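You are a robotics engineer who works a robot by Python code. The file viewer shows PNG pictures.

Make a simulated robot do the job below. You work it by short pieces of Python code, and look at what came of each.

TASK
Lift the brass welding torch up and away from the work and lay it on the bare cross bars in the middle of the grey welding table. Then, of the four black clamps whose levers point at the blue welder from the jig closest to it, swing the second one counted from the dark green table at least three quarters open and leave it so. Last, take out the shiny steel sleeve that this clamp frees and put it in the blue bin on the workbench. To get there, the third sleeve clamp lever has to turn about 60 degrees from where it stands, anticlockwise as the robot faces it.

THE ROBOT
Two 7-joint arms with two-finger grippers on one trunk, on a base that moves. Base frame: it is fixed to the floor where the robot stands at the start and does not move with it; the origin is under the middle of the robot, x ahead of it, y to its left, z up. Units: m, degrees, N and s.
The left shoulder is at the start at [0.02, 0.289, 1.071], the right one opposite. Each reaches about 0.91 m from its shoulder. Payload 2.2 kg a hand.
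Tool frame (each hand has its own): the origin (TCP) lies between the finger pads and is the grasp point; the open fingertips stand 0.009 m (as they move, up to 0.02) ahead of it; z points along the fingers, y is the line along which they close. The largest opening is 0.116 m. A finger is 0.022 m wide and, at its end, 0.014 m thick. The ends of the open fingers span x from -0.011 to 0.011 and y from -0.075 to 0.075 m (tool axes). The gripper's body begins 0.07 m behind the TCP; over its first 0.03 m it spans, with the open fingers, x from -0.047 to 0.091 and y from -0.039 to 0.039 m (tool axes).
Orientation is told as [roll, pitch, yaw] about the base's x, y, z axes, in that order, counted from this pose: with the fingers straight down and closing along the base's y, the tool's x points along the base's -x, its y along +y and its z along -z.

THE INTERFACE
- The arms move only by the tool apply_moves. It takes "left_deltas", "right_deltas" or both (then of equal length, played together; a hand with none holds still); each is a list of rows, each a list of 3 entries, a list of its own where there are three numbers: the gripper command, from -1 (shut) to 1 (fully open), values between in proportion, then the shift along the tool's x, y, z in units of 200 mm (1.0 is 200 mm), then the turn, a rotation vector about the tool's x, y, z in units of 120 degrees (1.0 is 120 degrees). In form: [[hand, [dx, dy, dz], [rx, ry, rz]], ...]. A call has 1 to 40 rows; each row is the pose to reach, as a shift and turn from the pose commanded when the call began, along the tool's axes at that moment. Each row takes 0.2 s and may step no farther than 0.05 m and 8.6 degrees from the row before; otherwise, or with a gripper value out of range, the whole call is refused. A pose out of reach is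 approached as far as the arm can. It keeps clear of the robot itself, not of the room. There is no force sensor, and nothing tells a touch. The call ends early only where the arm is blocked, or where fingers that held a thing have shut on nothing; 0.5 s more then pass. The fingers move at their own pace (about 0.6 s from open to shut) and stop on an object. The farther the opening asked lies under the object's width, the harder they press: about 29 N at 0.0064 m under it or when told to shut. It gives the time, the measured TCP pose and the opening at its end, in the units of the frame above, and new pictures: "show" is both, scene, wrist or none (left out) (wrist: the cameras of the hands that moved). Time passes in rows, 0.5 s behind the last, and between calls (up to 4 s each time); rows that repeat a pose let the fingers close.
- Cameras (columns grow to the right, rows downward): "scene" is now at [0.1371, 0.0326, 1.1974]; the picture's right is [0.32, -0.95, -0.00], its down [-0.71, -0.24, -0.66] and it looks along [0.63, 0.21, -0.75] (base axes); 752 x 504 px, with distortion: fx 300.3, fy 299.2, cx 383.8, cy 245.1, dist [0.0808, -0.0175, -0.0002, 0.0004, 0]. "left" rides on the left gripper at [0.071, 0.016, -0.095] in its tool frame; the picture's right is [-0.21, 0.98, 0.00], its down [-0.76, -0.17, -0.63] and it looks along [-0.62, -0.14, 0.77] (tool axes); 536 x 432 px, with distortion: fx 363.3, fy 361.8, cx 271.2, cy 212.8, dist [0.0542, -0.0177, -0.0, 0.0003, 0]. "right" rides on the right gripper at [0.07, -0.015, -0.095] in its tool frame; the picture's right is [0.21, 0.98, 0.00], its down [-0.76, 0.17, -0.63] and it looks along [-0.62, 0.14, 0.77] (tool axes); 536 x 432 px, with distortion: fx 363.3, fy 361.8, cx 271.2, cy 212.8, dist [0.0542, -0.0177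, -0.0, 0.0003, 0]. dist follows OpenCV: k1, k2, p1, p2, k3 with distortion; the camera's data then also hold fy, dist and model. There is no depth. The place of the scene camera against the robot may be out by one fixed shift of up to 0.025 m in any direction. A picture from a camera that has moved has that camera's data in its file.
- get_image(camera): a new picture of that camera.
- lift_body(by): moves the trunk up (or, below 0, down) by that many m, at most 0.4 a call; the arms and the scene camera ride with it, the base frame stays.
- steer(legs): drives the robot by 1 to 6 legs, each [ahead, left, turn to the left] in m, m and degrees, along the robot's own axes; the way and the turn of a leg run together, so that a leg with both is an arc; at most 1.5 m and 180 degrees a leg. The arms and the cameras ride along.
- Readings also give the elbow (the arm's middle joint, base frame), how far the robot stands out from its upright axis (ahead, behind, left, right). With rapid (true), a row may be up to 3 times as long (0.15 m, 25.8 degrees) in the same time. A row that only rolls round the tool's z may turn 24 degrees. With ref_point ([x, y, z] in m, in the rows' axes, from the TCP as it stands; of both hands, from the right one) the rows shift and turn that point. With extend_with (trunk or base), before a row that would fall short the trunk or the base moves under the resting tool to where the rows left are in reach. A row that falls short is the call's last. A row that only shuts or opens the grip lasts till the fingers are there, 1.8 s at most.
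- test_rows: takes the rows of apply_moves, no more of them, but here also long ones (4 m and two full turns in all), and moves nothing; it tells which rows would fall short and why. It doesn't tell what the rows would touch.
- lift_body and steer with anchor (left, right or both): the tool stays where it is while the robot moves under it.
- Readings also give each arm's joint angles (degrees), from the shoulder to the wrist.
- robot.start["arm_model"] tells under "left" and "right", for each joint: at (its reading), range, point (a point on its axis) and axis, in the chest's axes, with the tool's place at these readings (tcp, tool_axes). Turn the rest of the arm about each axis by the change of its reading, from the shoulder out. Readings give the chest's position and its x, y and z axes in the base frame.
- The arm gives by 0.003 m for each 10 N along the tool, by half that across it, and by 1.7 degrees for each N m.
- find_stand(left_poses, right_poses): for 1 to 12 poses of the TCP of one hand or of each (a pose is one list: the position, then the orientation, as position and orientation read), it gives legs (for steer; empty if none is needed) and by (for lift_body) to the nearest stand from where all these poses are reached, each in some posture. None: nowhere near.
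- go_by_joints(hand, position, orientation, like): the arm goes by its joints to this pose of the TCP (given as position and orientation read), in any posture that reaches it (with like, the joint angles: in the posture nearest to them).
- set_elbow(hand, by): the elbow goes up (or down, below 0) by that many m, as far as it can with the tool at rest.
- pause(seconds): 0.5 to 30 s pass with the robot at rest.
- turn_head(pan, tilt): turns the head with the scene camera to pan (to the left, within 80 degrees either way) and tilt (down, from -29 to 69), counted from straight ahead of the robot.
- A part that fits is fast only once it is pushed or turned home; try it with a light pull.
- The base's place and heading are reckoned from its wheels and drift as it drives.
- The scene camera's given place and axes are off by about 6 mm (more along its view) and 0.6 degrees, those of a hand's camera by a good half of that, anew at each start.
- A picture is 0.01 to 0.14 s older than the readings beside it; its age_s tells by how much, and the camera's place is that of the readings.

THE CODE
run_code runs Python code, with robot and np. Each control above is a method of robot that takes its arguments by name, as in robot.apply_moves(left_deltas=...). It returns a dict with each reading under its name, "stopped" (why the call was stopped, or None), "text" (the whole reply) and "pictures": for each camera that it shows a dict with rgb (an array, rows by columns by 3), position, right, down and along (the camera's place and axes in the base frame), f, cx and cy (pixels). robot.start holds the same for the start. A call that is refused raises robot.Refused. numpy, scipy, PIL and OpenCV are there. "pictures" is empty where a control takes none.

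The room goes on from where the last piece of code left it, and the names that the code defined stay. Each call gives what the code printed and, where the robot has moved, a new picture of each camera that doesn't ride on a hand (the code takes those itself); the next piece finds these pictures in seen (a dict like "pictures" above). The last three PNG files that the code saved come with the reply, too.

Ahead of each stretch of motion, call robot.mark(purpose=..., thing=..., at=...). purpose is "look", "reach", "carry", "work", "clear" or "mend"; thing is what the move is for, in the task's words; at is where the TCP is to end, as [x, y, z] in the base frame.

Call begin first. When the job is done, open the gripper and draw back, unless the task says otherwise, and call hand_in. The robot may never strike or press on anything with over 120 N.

Request:
begin()

```text
The code runs in /workdir/runs/start0.
time: 0.0
left_position: [0.4977, 0.2689, 0.8841]
left_orientation: [0.1, 0.1, 0.1]
left_opening: 0.1144
left_joint angles: [142.6, 2.8, 5.5, 105.5, -9.2, -37.5, 10.0]
left_elbow: [0.266, 0.2999, 1.339]
right_position: [0.4511, -0.1409, 0.9472]
right_orientation: [0.0, 0.0, 0.0]
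right_opening: 0.1144
right_joint angles: [149.6, 1.4, 25.3, 108.6, -19.5, -45.4, 35.5]
right_elbow: [0.2315, -0.2859, 1.3715]
trunk travel left (down, up): [-0.214, 0.276]
robot x, y, heading: [0.0031, -0.0008, 0.0]
stands out: [0.55, 0.308, 0.357, 0.354]
chest position: [0.0055, 0.0017, 1.0701]
chest axes: [[1.0, 0.0, -0.004], [0.0, 1.0, -0.0006], [0.004, 0.0006, 1.0]]
head pan, tilt: [18.8, 48.1]
at 0 s; pictures: scene
```

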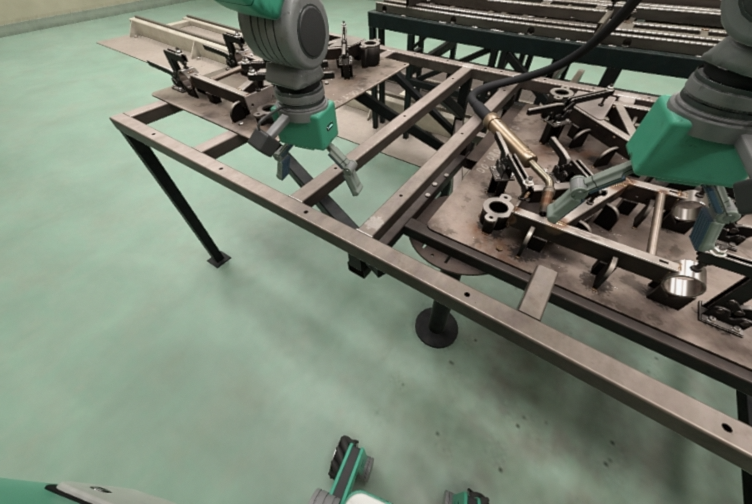

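```python
import json, os
from PIL import Image
print(robot.start.keys())
print(robot.start["arm_model"])
print(robot.start['text'])
def save(p,name,scale=1):
    im=Image.fromarray(np.array(p['rgb']).astype(np.uint8))
    if scale!=1: im=im.resize((int(im.width*scale),int(im.height*scale)),Image.LANCZOS)
    im.save(name)
for c in ['scene','left','right']:
    r=robot.get_image(camera=c)
    p=r['pictures'][c]
    print(c,{k:v for k,v in p.items() if k!='rgb'})
    save(p,c+'0.png',2)
```

```text
dict_keys(['stopped', 'text', 'time', 'left_position', 'left_orientation', 'left_opening', 'left_joint angles', 'left_elbow', 'right_position', 'right_orientation', 'right_opening', 'right_joint angles', 'right_elbow', 'trunk travel left (down, up)', 'robot x, y, heading', 'stands out', 'chest position', 'chest axes', 'head pan, tilt', 'pictures', 'arm_model'])
{'left': {'at': [142.59, 2.81, 5.53, 105.54, -9.23, -37.51, 10.02], 'range': [[-66.0, 170.0], [-23.0, 147.0], [-147.0, 147.0], [2.0, 144.0], [-164.0, 164.0], [-115.0, 115.0], [-172.0, 172.0]], 'point': [[0.0157, 0.215, 0.0012], [0.0157, 0.288, 0.0013], [0.0816, 0.2933, 0.0882], [0.2603, 0.3027, 0.2723], [0.3502, 0.292, 0.2064], [0.4884, 0.2679, 0.0261], [0.4888, 0.2679, -0.0289]], 'axis': [[0.0, -1.0, -0.0006], [-0.7968, -0.0004, 0.6043], [-0.6035, -0.0486, -0.7958], [0.0473, 0.9942, -0.0967], [-0.6052, 0.1055, 0.7891], [-0.1742, -0.9847, -0.0019], [-0.0071, -0.0007, 1.0]], 'slides': [False, False, False, False, False, False, False], 'tcp': [0.4899, 0.268, -0.1815], 'tool_axes': [[-1.0, 0.0001, -0.0071], [0.0001, 1.0, 0.0007], [0.0071, 0.0007, -1.0]]}, 'right': {'at': [149.61, 1.42, 25.34, 108.62, -19.46, -45.42, 35.47], 'range': [[-66.0, 170.0], [-23.0, 147.0], [-147.0, 147.0], [2.0, 144.0], [-164.0, 164.0], [-115.0, 115.0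], [-172.0, 172.0]], 'point': [[0.0157, -0.2162, 0.001], [0.0157, -0.2892, 0.0009], [0.0705, -0.292, 0.0953], [0.2231, -0.285, 0.3016], [0.3088, -0.237, 0.2478], [0.4425, -0.1425, 0.0885], [0.4429, -0.1424, 0.0335]], 'axis': [[0.0, -1.0, -0.0006], [0.8646, 0.0003, -0.5024], [0.5023, -0.0253, 0.8643], [-0.3588, 0.9034, 0.2349], [0.5853, 0.4138, -0.6973], [0.5806, -0.8142, 0.0041], [0.0076, 0.0004, -1.0]], 'slides': [False, False, False, False, False, False, False], 'tcp': [0.4441, -0.1424, -0.1191], 'tool_axes': [[-1.0, -0.0004, -0.0076], [-0.0004, 1.0, 0.0004], [0.0076, 0.0004, -1.0]]}}
time: 0.0
left_position: [0.4977, 0.2689, 0.8841]
left_orientation: [0.1, 0.1, 0.1]
left_opening: 0.1144
left_joint angles: [142.6, 2.8, 5.5, 105.5, -9.2, -37.5, 10.0]
left_elbow: [0.266, 0.2999, 1.339]
right_position: [0.4511, -0.1409, 0.9472]
right_orientation: [0.0, 0.0, 0.0]
right_opening: 0.1144
right_joint angles: [149.6, 1.4, 25.3, 108.6, -19.5, -45.4, 35.5]
right_elbow: [0.2315, -0.2859, 1.3715]
trunk travel left (down, up): [-0.214, 0.276]
robot x, y, heading: [0.0031, -0.0008, 0.0]
stands out: [0.55, 0.308, 0.357, 0.354]
chest position: [0.0055, 0.0017, 1.0701]
chest axes: [[1.0, 0.0, -0.004], [0.0, 1.0, -0.0006], [0.004, 0.0006, 1.0]]
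head pan, tilt: [18.8, 48.1]
scene {'position': array([0.1371, 0.0326, 1.1974]), 'right': array([ 3.221e-01, -9.467e-01, -8.000e-04]), 'down': array([-0.7077, -0.2402, -0.6644]), 'along': array([ 0.6288,  0.2145, -0.7474]), 'f': 300.3, 'cx': 383.8, 'cy': 245.1, 'fy': 299.2, 'dist': array([ 0.0808, -0.0175, -0.0002,  0.0004,  0.    ]), 'model': 'radial', 'age_s': 0.073}
left {'position': array([0.4267, 0.2839, 0.9786]), 'right': array([0.2155, 0.9765, 0.    ]), 'down': array([ 0.7554, -0.1667,  0.6337]), 'along': array([ 0.6188, -0.1365, -0.7736]), 'f': 363.3, 'cx': 271.2, 'cy': 212.8, 'fy': 361.8, 'dist': array([ 0.0542, -0.0177, -0.    ,  0.0003,  0.    ]), 'model': 'radial', 'age_s': 0.095}
right {'position': array([ 0.3819, -0.1576,  1.04  ]), 'right': array([-0.2149,  0.9766, -0.0011]), 'down': array([0.7575, 0.1674, 0.6309]), 'along': array([ 0.6164,  0.1348, -0.7758]), 'f': 363.3, 'cx': 271.2, 'cy': 212.8, 'fy': 361.8, 'dist': array([ 0.0542, -0.0177, -0.    ,  0.0003,  0.    ]), 'model': 'radial', 'age_s': 0.074}
at 0 s; pictures: scene0.png, left0.png, right0.png
```

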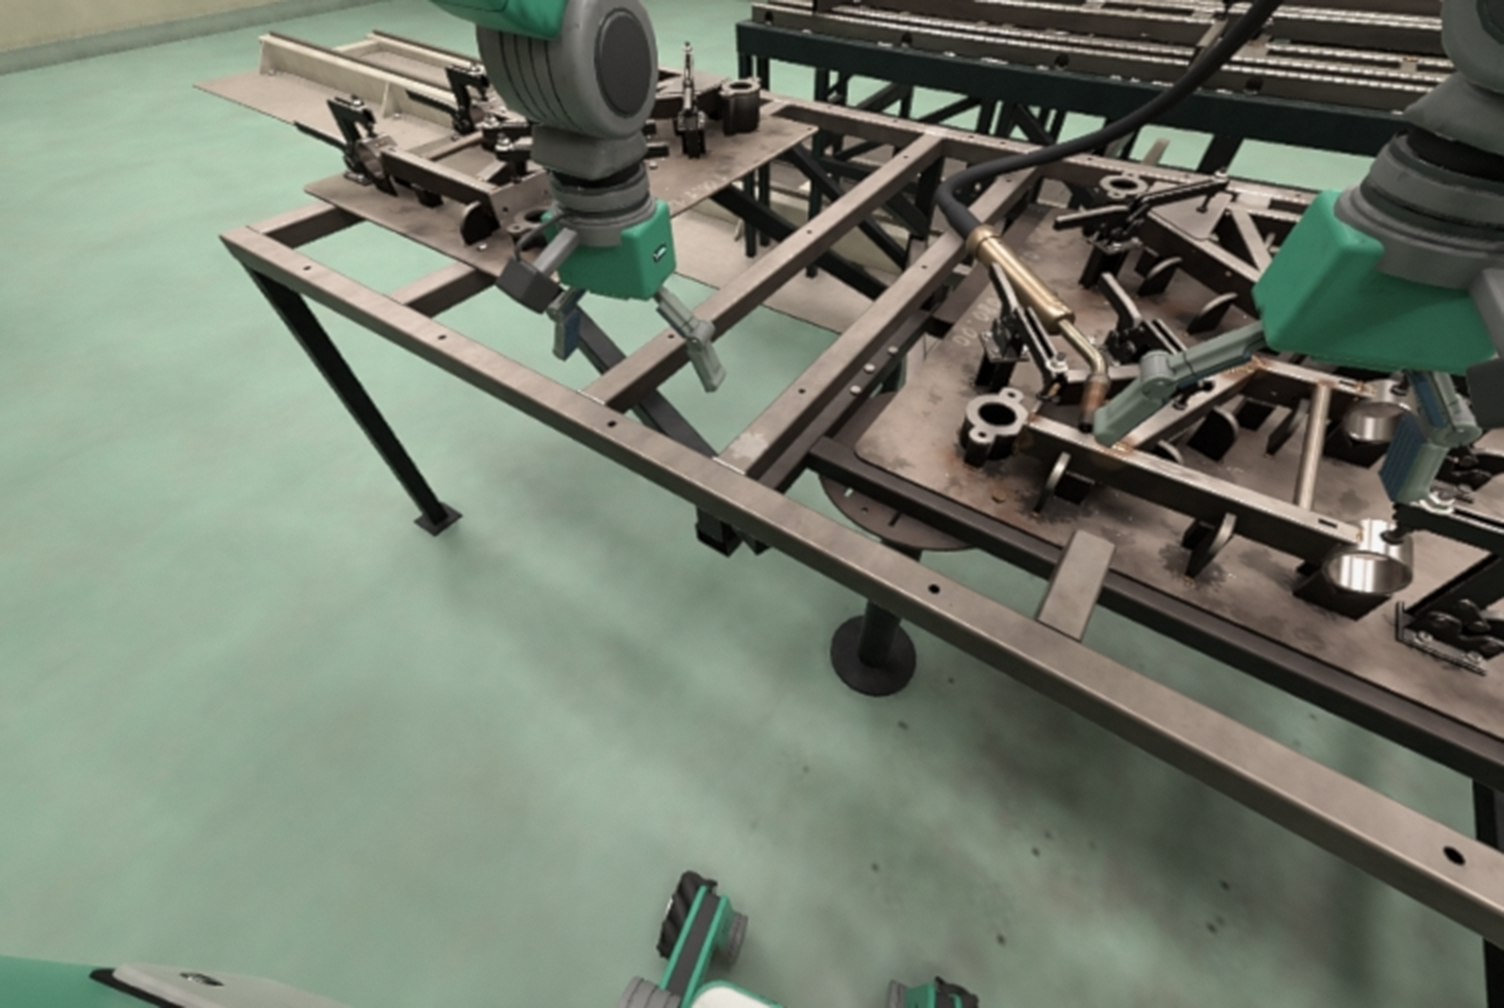

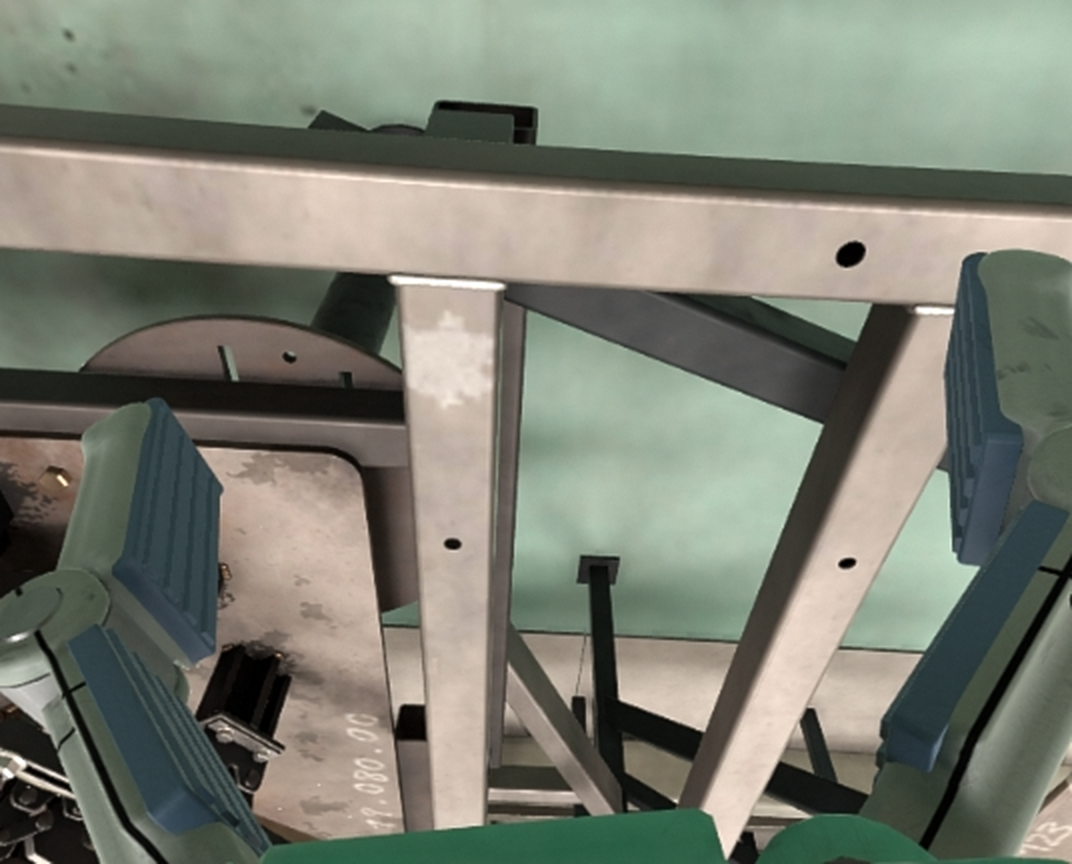

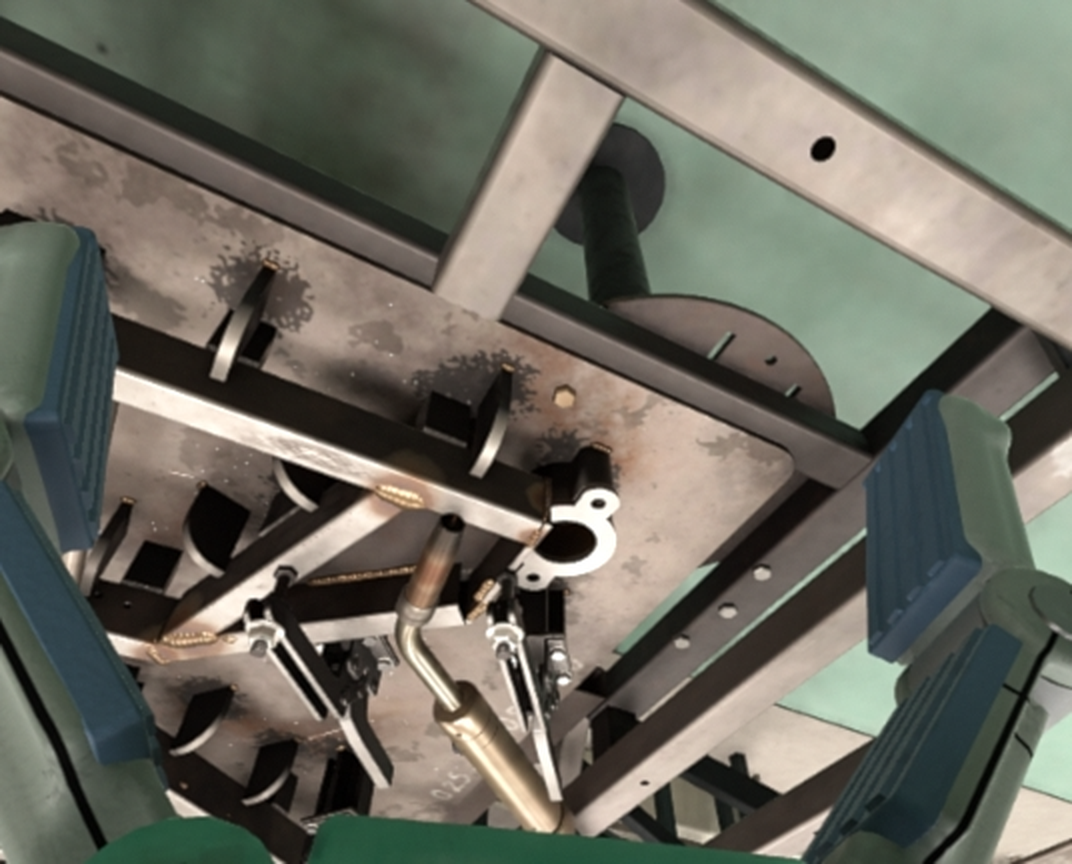

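```python
import cv2
from scipy.spatial.transform import Rotation as Rot
P={}
for c in ['scene','left','right']:
    P[c+'0']=robot.get_image(camera=c)['pictures'][c]
def K(p): return np.array([[p['f'],0,p['cx']],[0,p.get('fy',p['f']),p['cy']],[0,0,1.]])
def Rc(p): return np.array([p['right'],p['down'],p['along']]).T
def ray(p,u,v):
    x=cv2.undistortPointsIter(np.array([[[u,v]]],float),K(p),np.array(p['dist'],float),None,None,(cv2.TERM_CRITERIA_COUNT|cv2.TERM_CRITERIA_EPS,50,1e-9))[0,0]
    d=Rc(p)@np.array([x[0],x[1],1]); return np.array(p['position']),d/np.linalg.norm(d)
def proj(p,X):
    X=np.atleast_2d(np.array(X,float)); Y=(X-np.array(p['position']))@Rc(p)
    return cv2.projectPoints(Y.reshape(-1,1,3),np.zeros(3),np.zeros(3),K(p),np.array(p['dist'],float))[0].reshape(-1,2)
def onz(p,u,v,z):
    o,d=ray(p,u,v); return o+d*(z-o[2])/d[2]
def tri(*obs):
    A=np.zeros((3,3));b=np.zeros(3);rs=[]
    for p,u,v in obs:
        o,d=ray(p,u,v);M=np.eye(3)-np.outer(d,d);A+=M;b+=M@o;rs.append((o,M))
    X=np.linalg.solve(A,b)
    return X.round(4),[round(float(np.linalg.norm(M@(X-o))),4) for o,M in rs]
def crop(p,name,box,scale=4,grid=None,marks=None):
    x0,y0,x1,y1=box
    im=Image.fromarray(np.array(p['rgb']).astype(np.uint8)).crop(box)
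    im=im.resize((int(im.width*scale),int(im.height*scale)),Image.BICUBIC)
    from PIL import ImageDraw
    d=ImageDraw.Draw(im)
    if grid:
        for x in range((x0//grid+1)*grid,x1,grid):
            X=(x-x0+0.5)*scale; d.line([(X,0),(X,8)],fill=(255,255,0)); d.text((X+2,8),str(x),fill=(255,255,0))
        for y in range((y0//grid+1)*grid,y1,grid):
            Y=(y-y0+0.5)*scale; d.line([(0,Y),(8,Y)],fill=(255,255,0)); d.text((10,Y-4),str(y),fill=(255,255,0))
        for x in range((x0//grid+1)*grid,x1,grid):
            for y in range((y0//grid+1)*grid,y1,grid):
                X=(x-x0+0.5)*scale;Y=(y-y0+0.5)*scale; d.ellipse([X-1,Y-1,X+1,Y+1],fill=(255,255,0))
    if marks is not None:
        for u,v in marks:
            X=(u-x0+0.5)*scale;Y=(v-y0+0.5)*scale; d.ellipse([X-3,Y-3,X+3,Y+3],outline=(255,0,0))
    im.save(name)
robot.mark(purpose="look",thing="blue welder and the clamps of the jig closest to it",at=[0.4511,-0.1409,0.9472])
r=robot.turn_head(pan=-45,tilt=25)
P['s1']=r['pictures']['scene']; save(P['s1'],'s1.png',2)
```

```text
at 2 s; pictures: scene, s1.png
```

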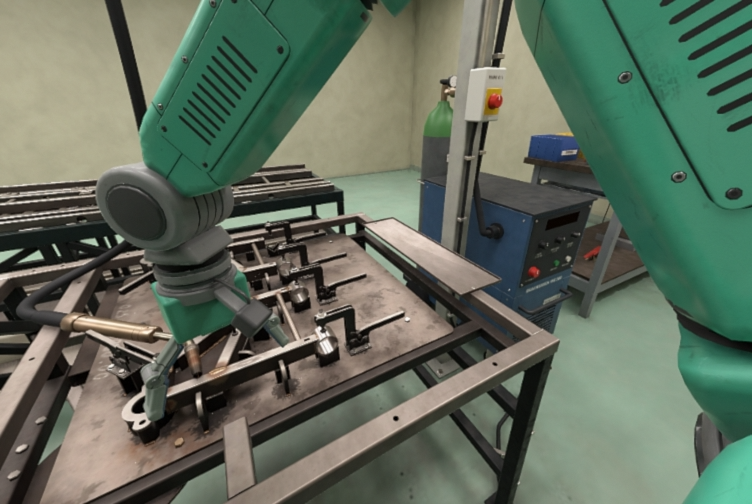

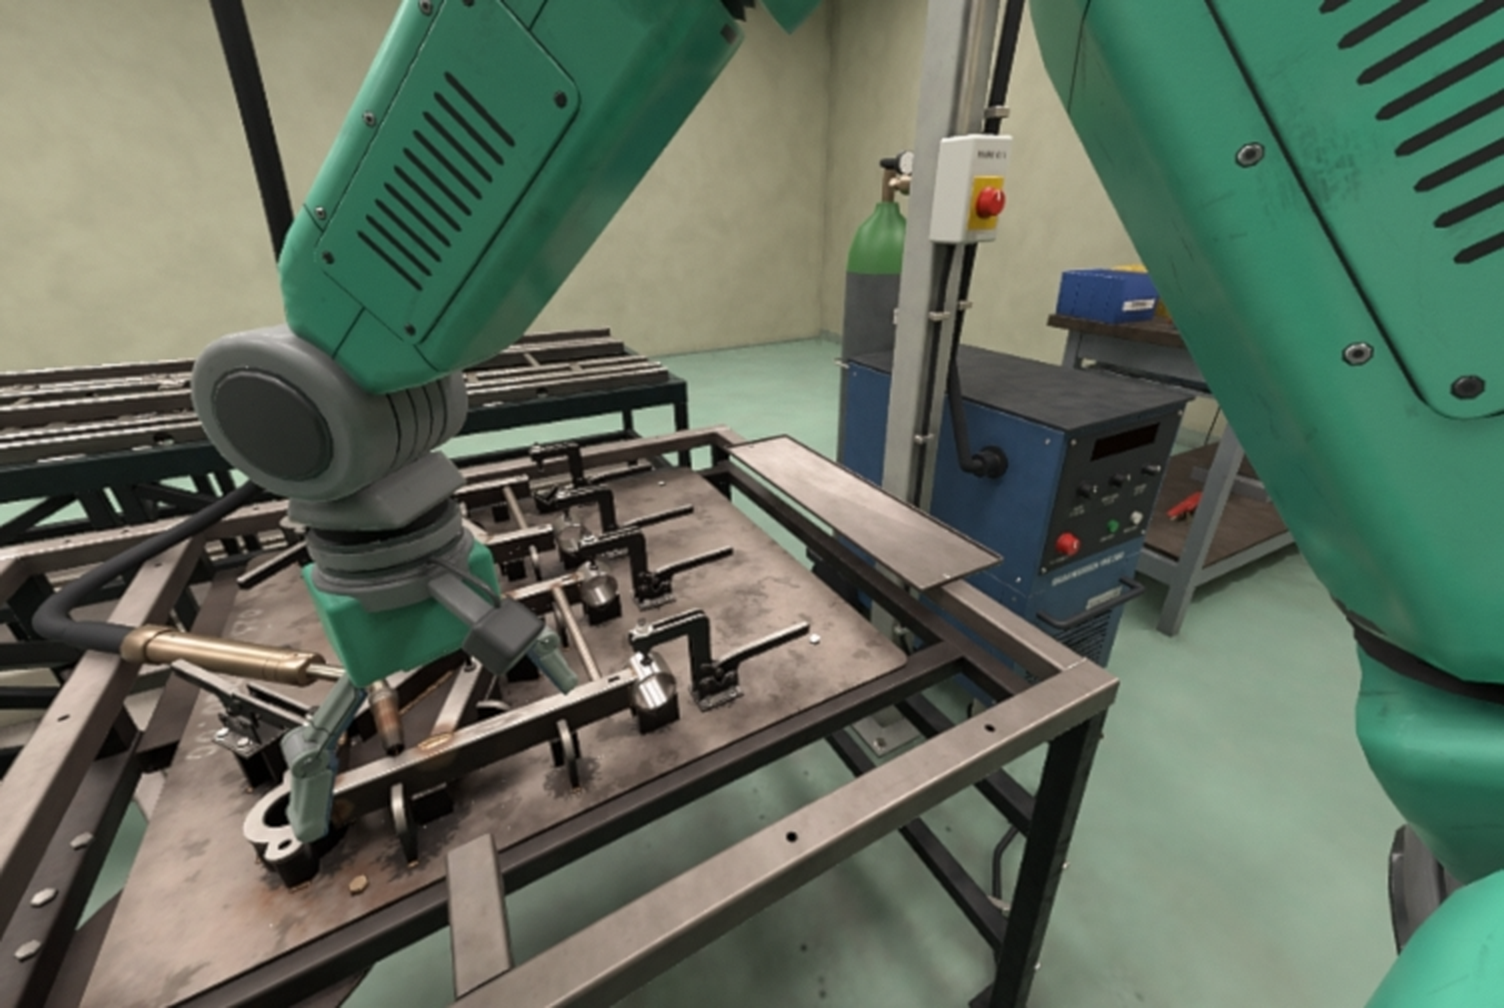

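```python
crop(P['s1'],'a.png',(230,200,430,380),7,20)
crop(P['s1'],'b.png',(0,270,240,450),6,20)
crop(P['scene0'],'c.png',(440,60,640,250),7,20)
print({k:v for k,v in P['s1'].items() if k!='rgb'})
```

```text
{'position': array([ 0.1283, -0.0843,  1.2425]), 'right': array([-0.7068, -0.7074,  0.0032]), 'down': array([-0.3019,  0.2976, -0.9057]), 'along': array([ 0.6397, -0.6411, -0.4239]), 'f': 300.3, 'cx': 383.8, 'cy': 245.1, 'fy': 299.2, 'dist': array([ 0.0808, -0.0175, -0.0002,  0.0004,  0.    ]), 'model': 'radial', 'age_s': 0.072}
at 2 s; pictures: a.png, b.png, c.png
```

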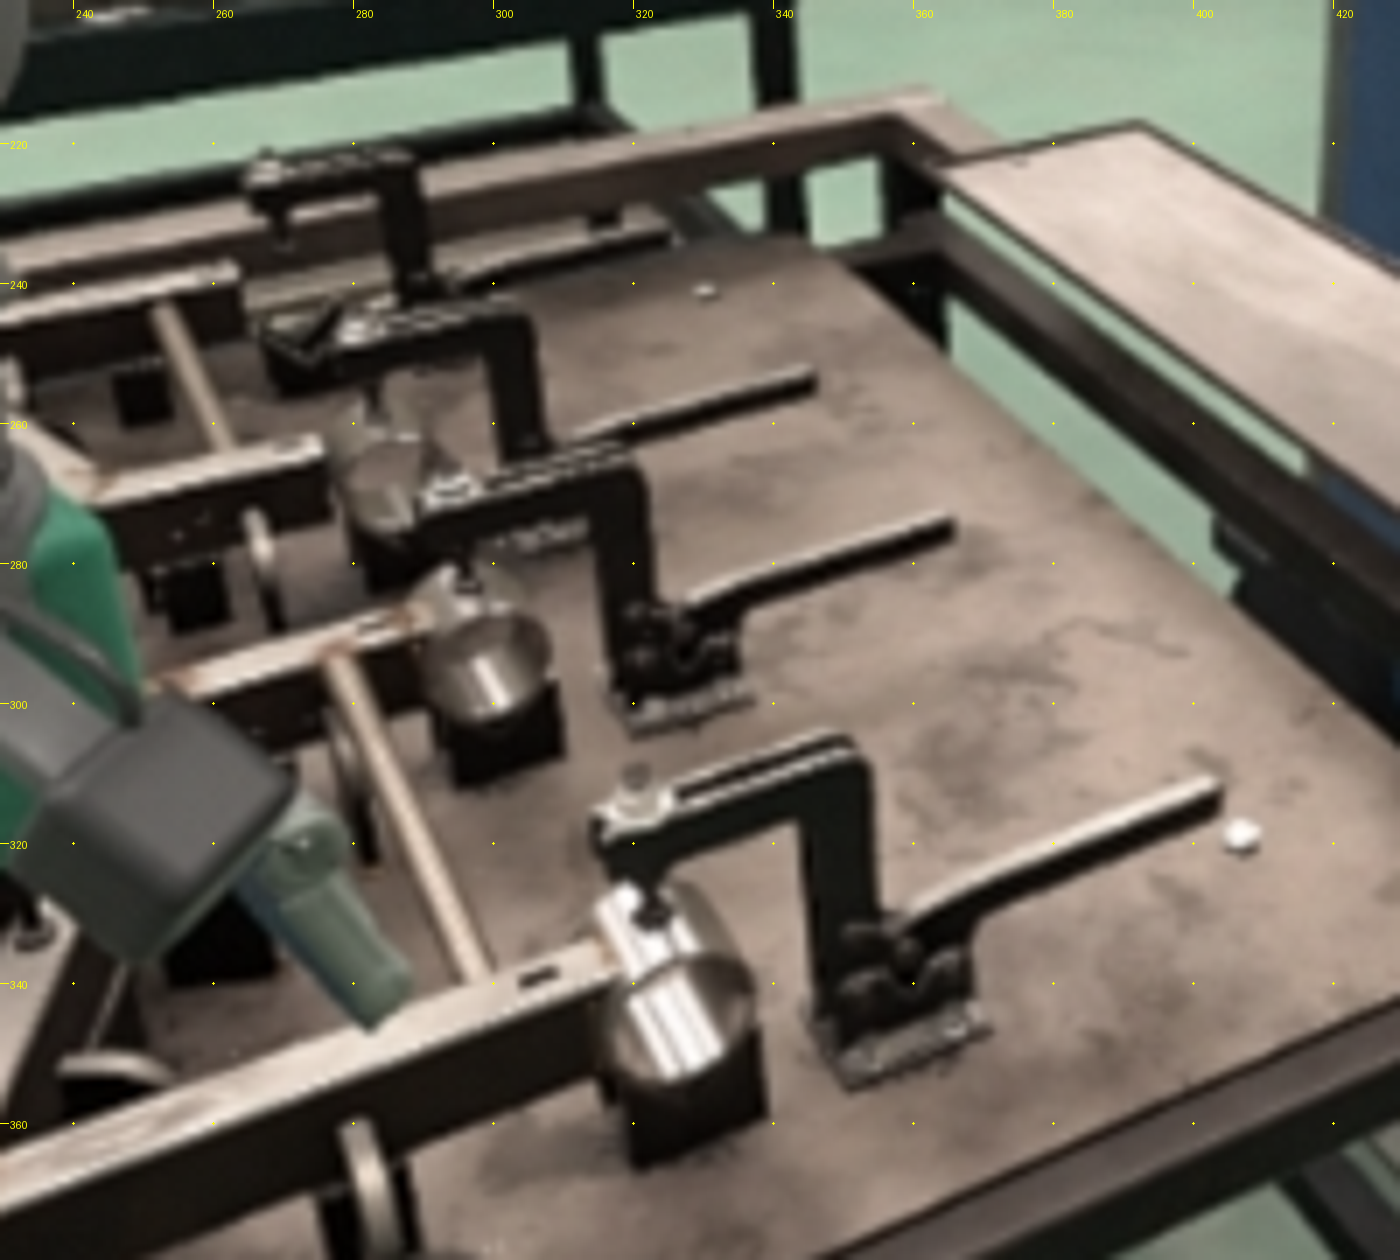

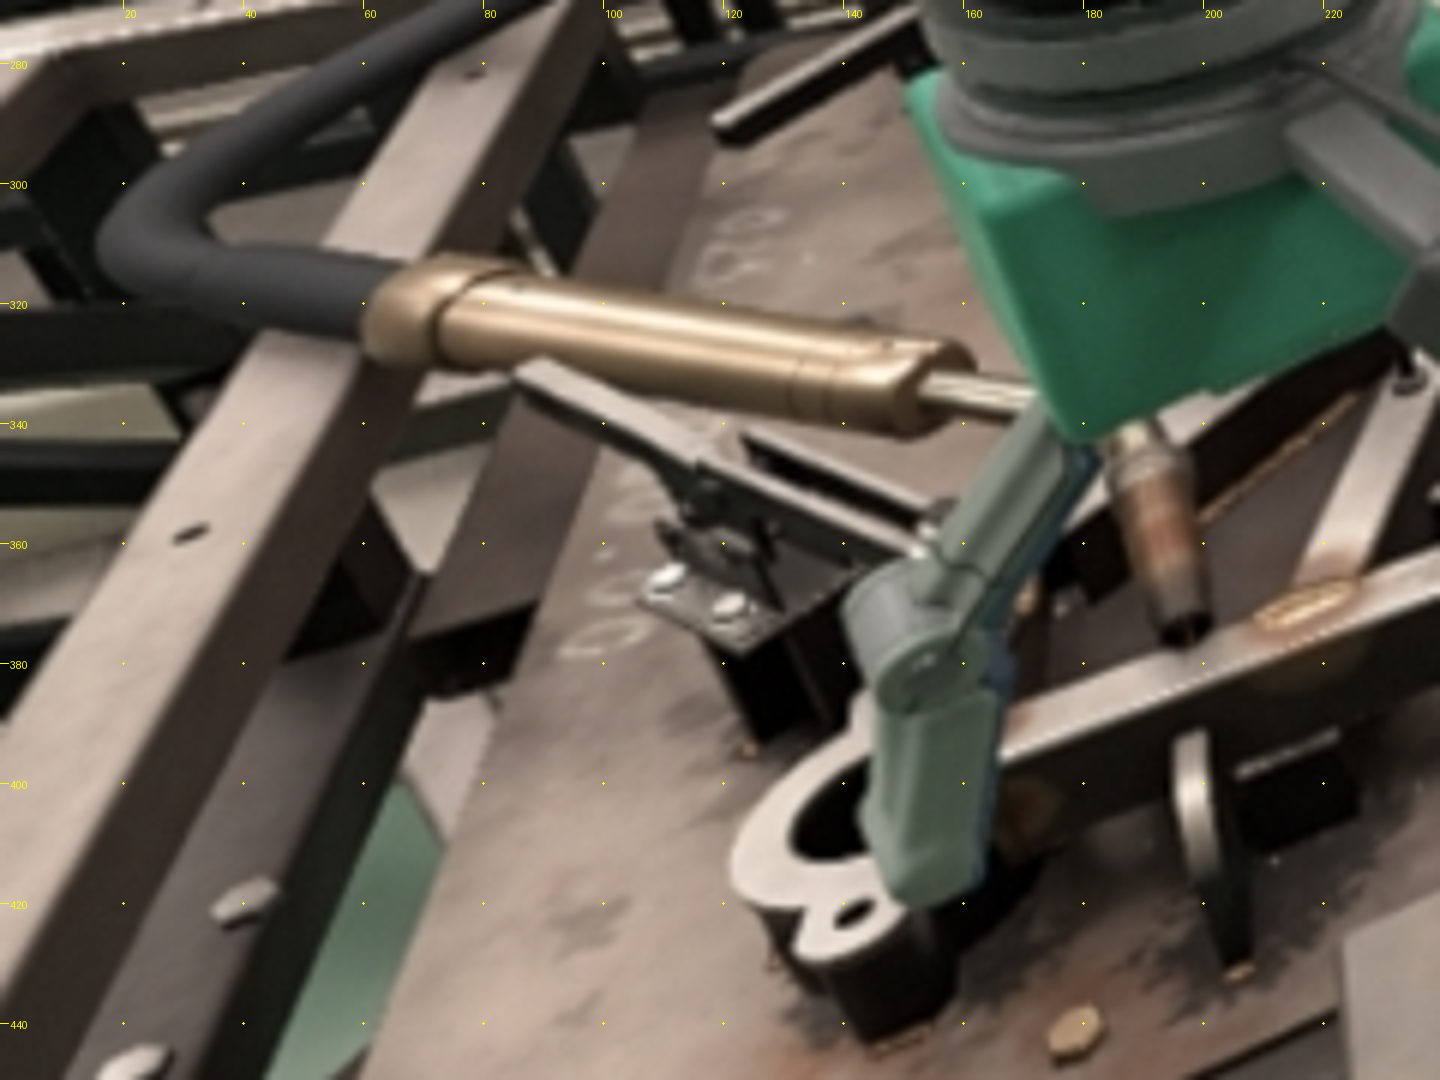

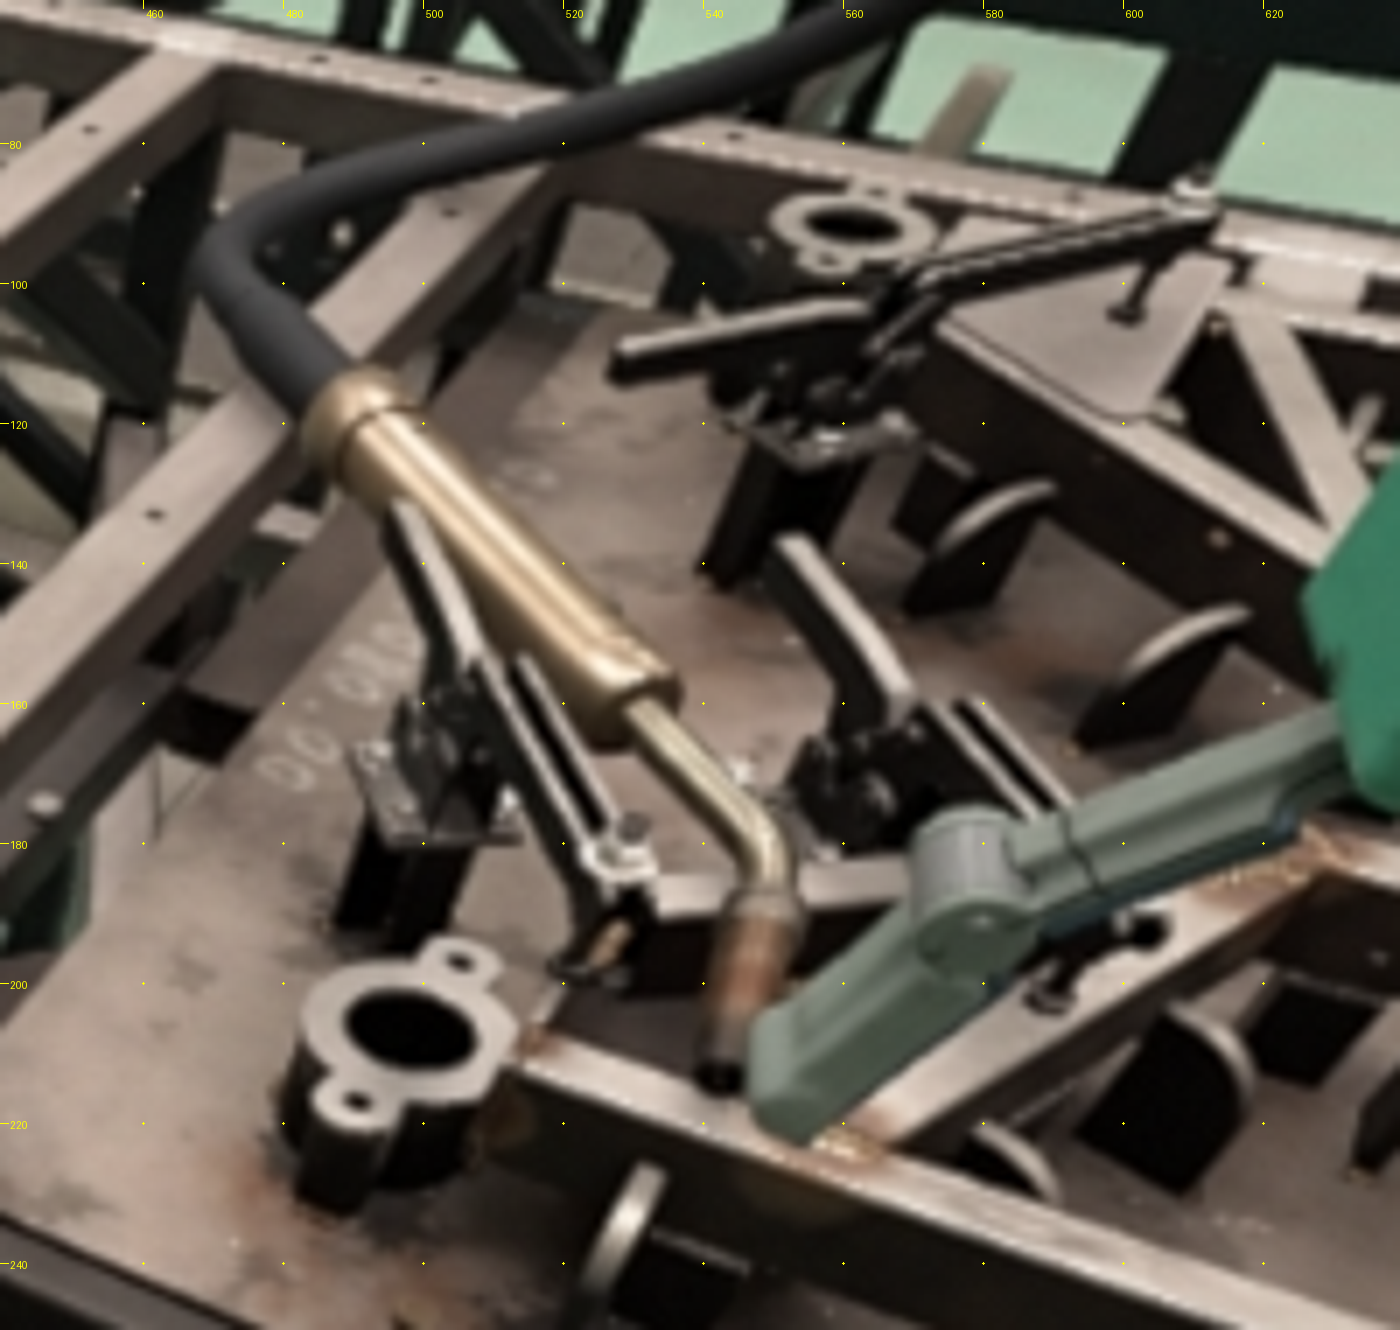

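```python
crop(P['right0'],'a.png',(160,200,400,432),6,20)
crop(P['scene0'],'b.png',(250,50,540,320),5,20)
crop(P['left0'],'c.png',(0,0,536,432),2.6,20)
```

```text
at 2 s; pictures: a.png, b.png, c.png
```

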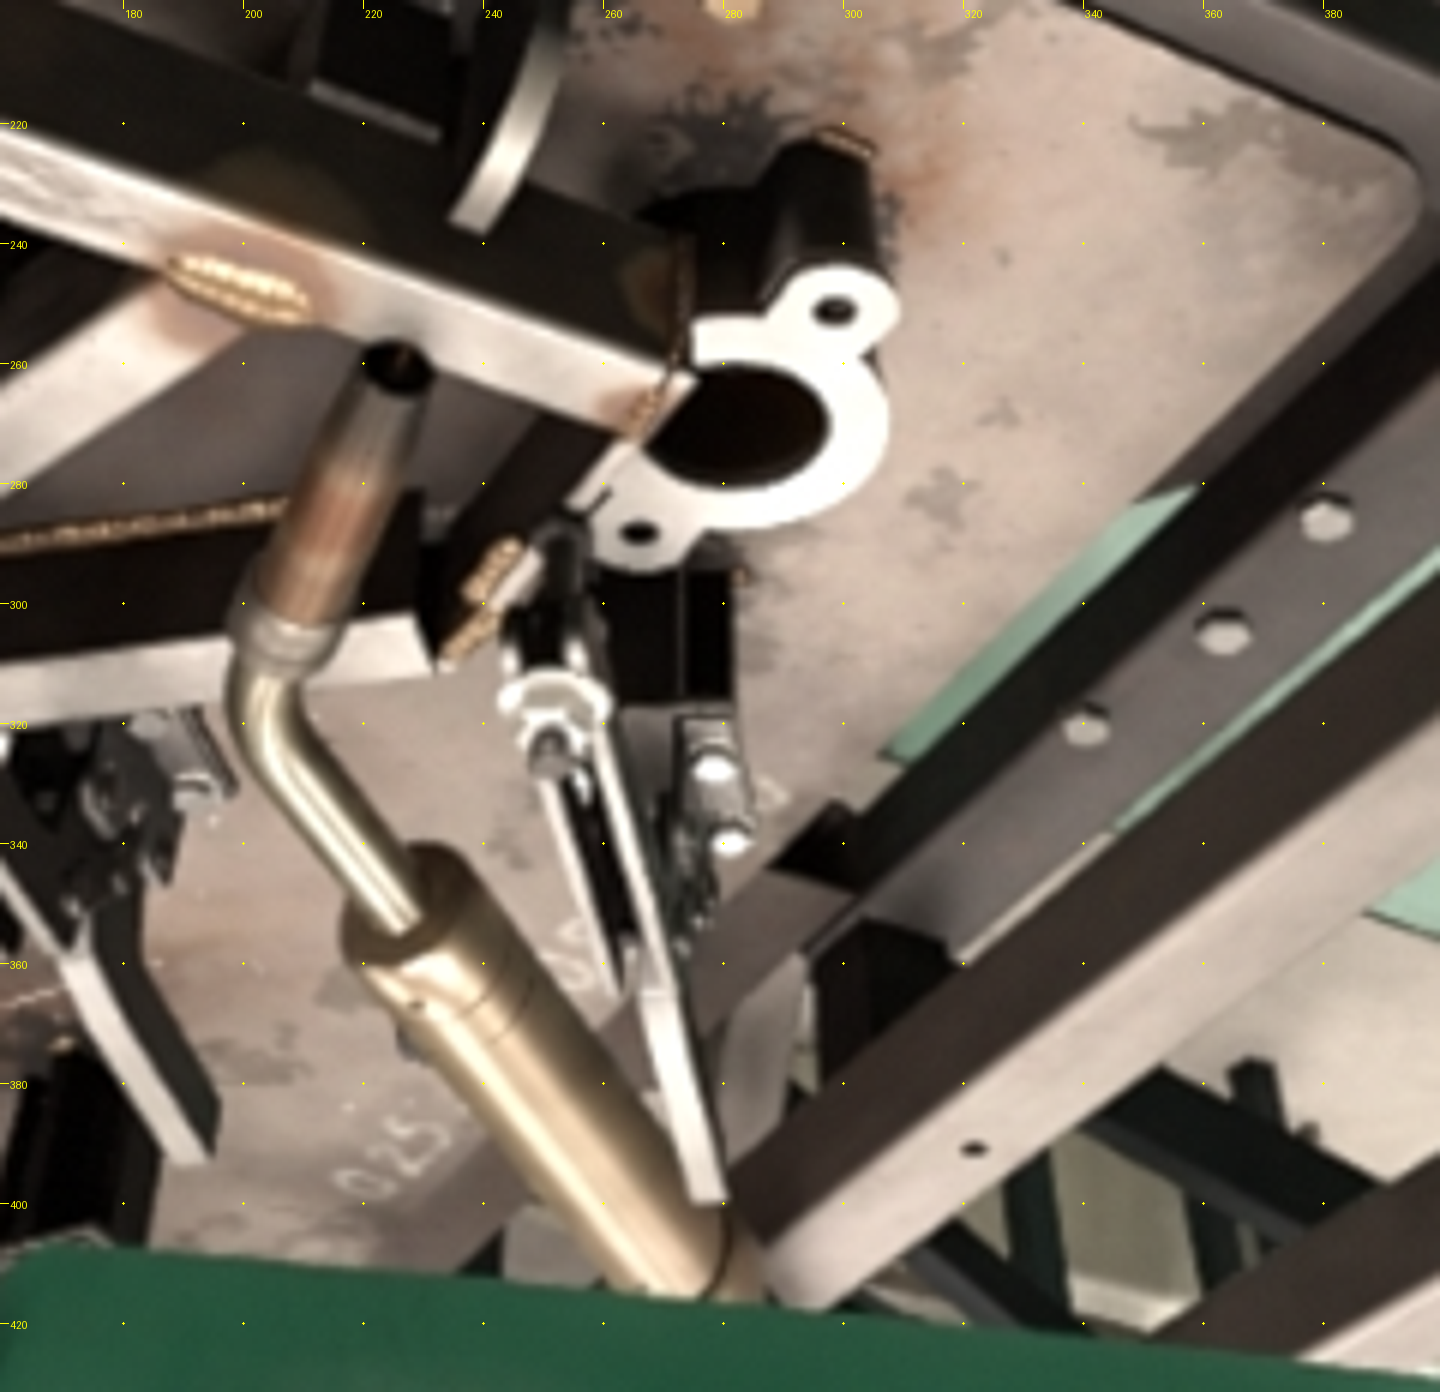

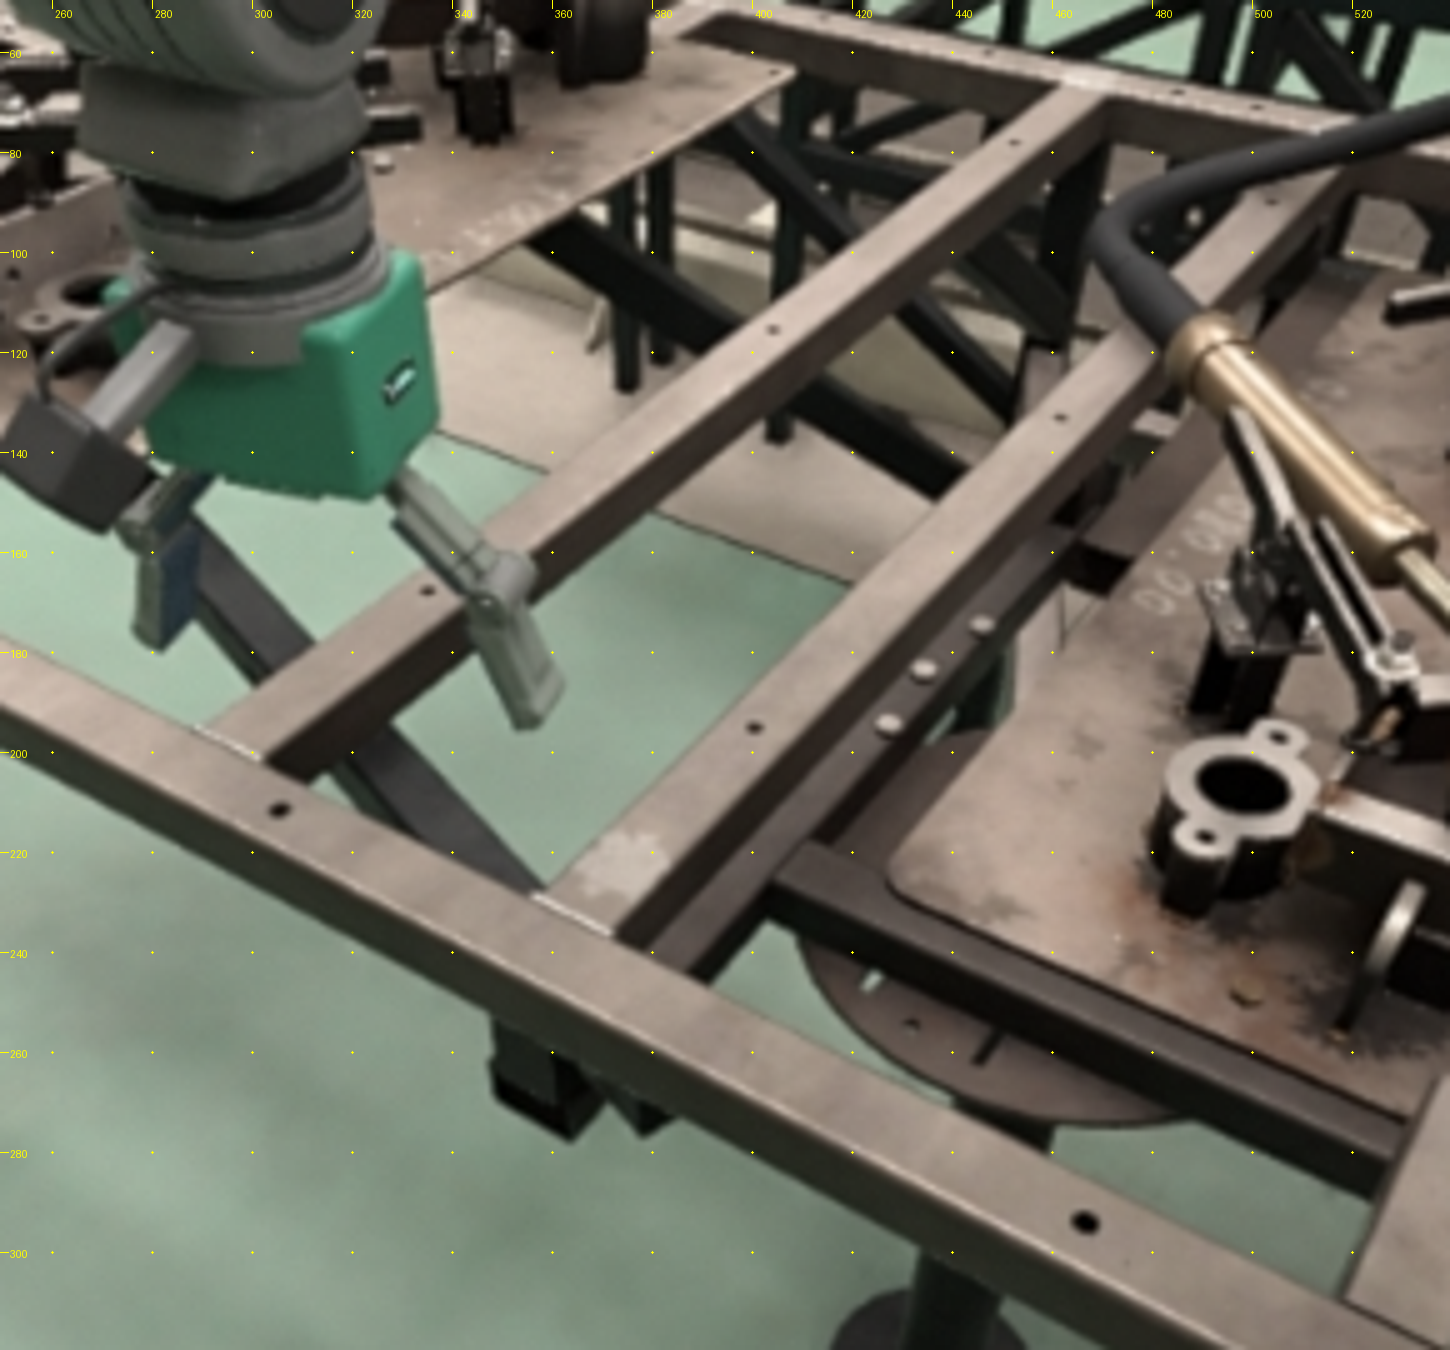

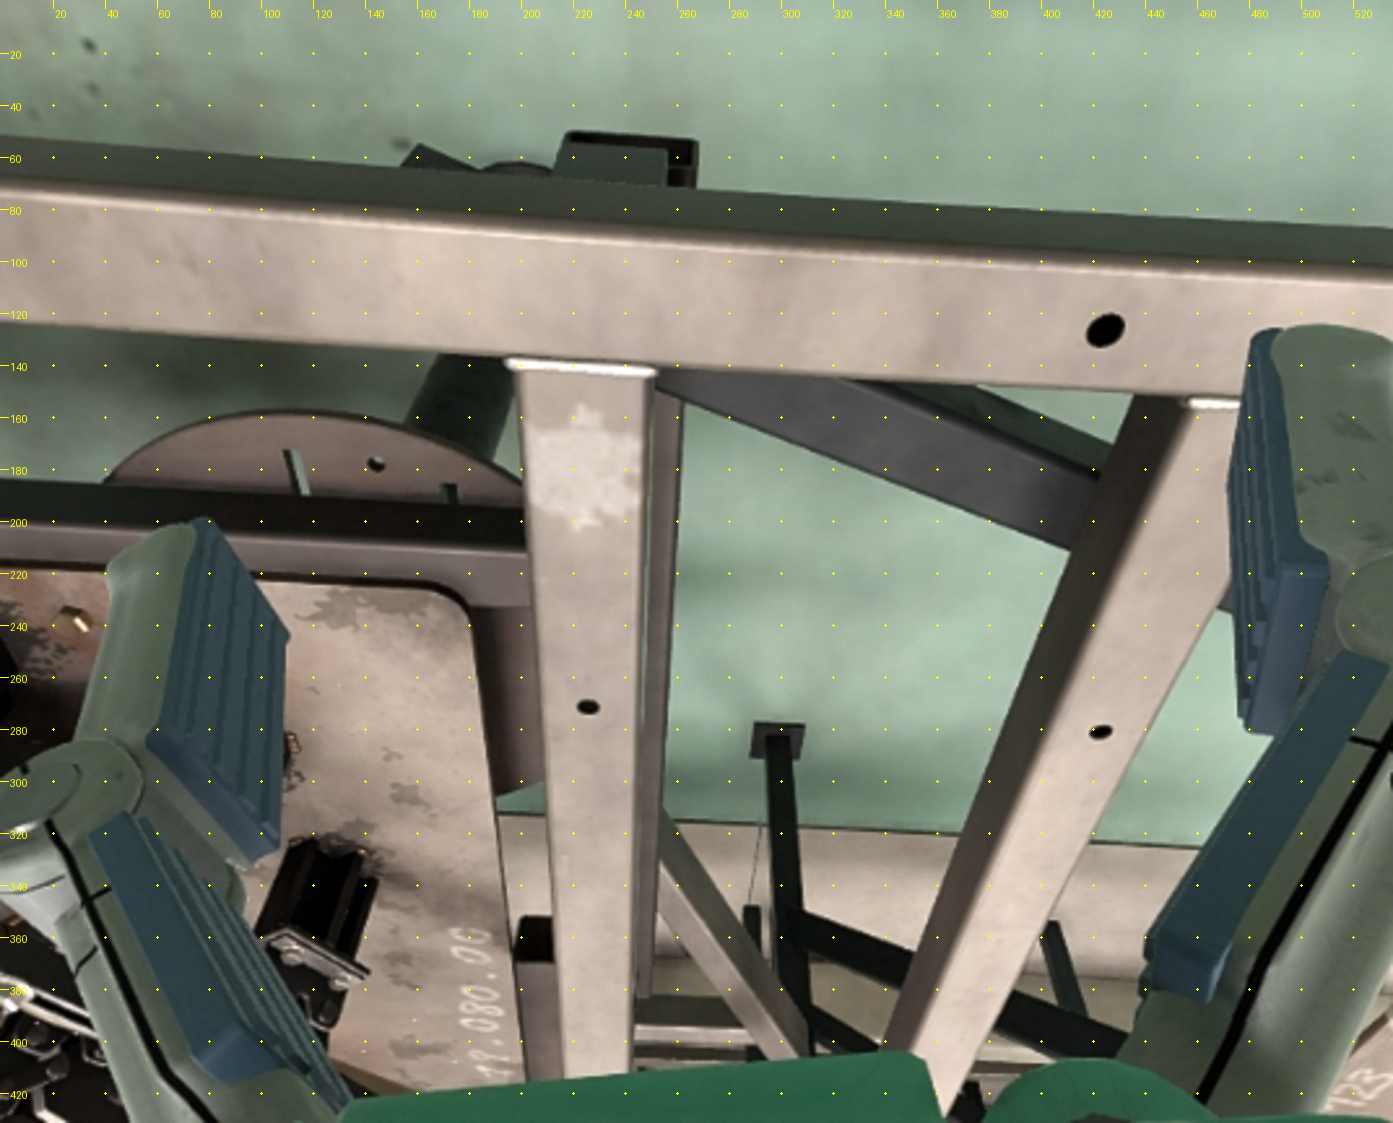

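```python
s0,s1,l0,r0=P['scene0'],P['s1'],P['left0'],P['right0']
F={
'holeFront1':[(s0,305.5,211.5),(l0,424.5,126.5)],
'holeA1':[(s0,400.5,195),(l0,225.7,271.3)],
'holeB1':[(s0,335.2,167.7),(l0,423,281)],
'holeFront2':[(s0,466.6,293.9),(r0,411,74)],
'holeA2':[(s0,461.6,133),(s1,31.3,358.4)],
'holeA1b':[(s0,400.5,195),(l0,225.7,271.3),(s1,31.3,358.4)],
'holeA2r':[(s0,461.6,133),(r0,321.8,391)],
'ear1':[(s0,490.5,216.7),(r0,298.7,251.3),(s1,141.8,421.5)],
'ear2':[(s0,505.2,196.9),(r0,266,288.2)],
'tip':[(s0,542.3,213),(r0,226,260.5),(s1,197,374.5)],
'neck':[(s0,531,160.2),(r0,227,353),(s1,153.5,334.3)],
'dot':[(s0,529,152.2),(r0,229,367),(s1,147,327)],
'levertip':[(s0,497,131.5),(r0,277.7,399.3),(s1,88,330.5)],
'bolt1':[(s0,427.3,194.3),(r0,380.6,286.3),(s1,21,447)],
'bolt2':[(s0,434.4,183.3),(r0,363.3,305.3)],
'bolt3':[(s0,446,174.5),(r0,340.4,320.8),(s1,40.2,419)],
'weldA_l':[(s0,356.5,229),(l0,251,142.5)],
'weldA_r':[(s0,372,236),(l0,194.5,139.5)],
'weldB_r':[(s0,301.5,201),(l0,457,154)],
}
for k,v in F.items(): print(k,tri(*v))
```

```text
holeFront1 (array([0.5654, 0.3657, 0.7363]), [0.0007, 0.0007])
holeA1 (array([0.6893, 0.1792, 0.7348]), [0.0024, 0.0024])
holeB1 (array([0.7314, 0.3684, 0.7446]), [0.001, 0.001])
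holeFront2 (array([ 0.4633, -0.0165,  0.7262]), [0.0058, 0.0058])
holeA2 (array([1.0844, 0.0907, 0.7017]), [0.0057, 0.0057])
holeA1b (array([0.7066, 0.1291, 0.7901]), [0.0678, 0.0778, 0.144])
holeA2r (array([1.0669, 0.0923, 0.7101]), [0.0058, 0.0058])
ear1 (array([ 0.7314, -0.0423,  0.6856]), [0.0073, 0.0067, 0.0036])
ear2 (array([ 0.8261, -0.068 ,  0.6801]), [0.0068, 0.0068])
tip (array([ 0.7242, -0.1406,  0.731 ]), [0.0076, 0.0075, 0.0027])
neck (array([ 0.9377, -0.1098,  0.7283]), [0.0072, 0.005, 0.0025])
dot (array([ 0.9692, -0.1028,  0.7339]), [0.0061, 0.005, 0.0036])
levertip (array([ 1.0154, -0.0094,  0.7555]), [0.0065, 0.0042, 0.0048])
bolt1 (array([0.8186, 0.1198, 0.6609]), [0.0152, 0.0168, 0.0272])
bolt2 (array([0.8939, 0.1283, 0.6307]), [0.0067, 0.0067])
bolt3 (array([0.9485, 0.1011, 0.631 ]), [0.0077, 0.0064, 0.0047])
weldA_l (array([0.5559, 0.2393, 0.7287]), [0.0009, 0.0009])
weldA_r (array([0.5433, 0.1987, 0.7321]), [0.0015, 0.0015])
weldB_r (array([0.5903, 0.3881, 0.7413]), [0.0009, 0.0009])
at 2 s; pictures: none, as the robot has not moved
```

```python
crop(P['right0'],'a.png',(0,0,536,432),2.6,20)
crop(P['scene0'],'b.png',(480,150,752,460),4.5,20)
crop(P['s1'],'c.png',(130,300,570,504),3.4,20)
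```

```text
at 2 s; pictures: a.png, b.png, c.png
```

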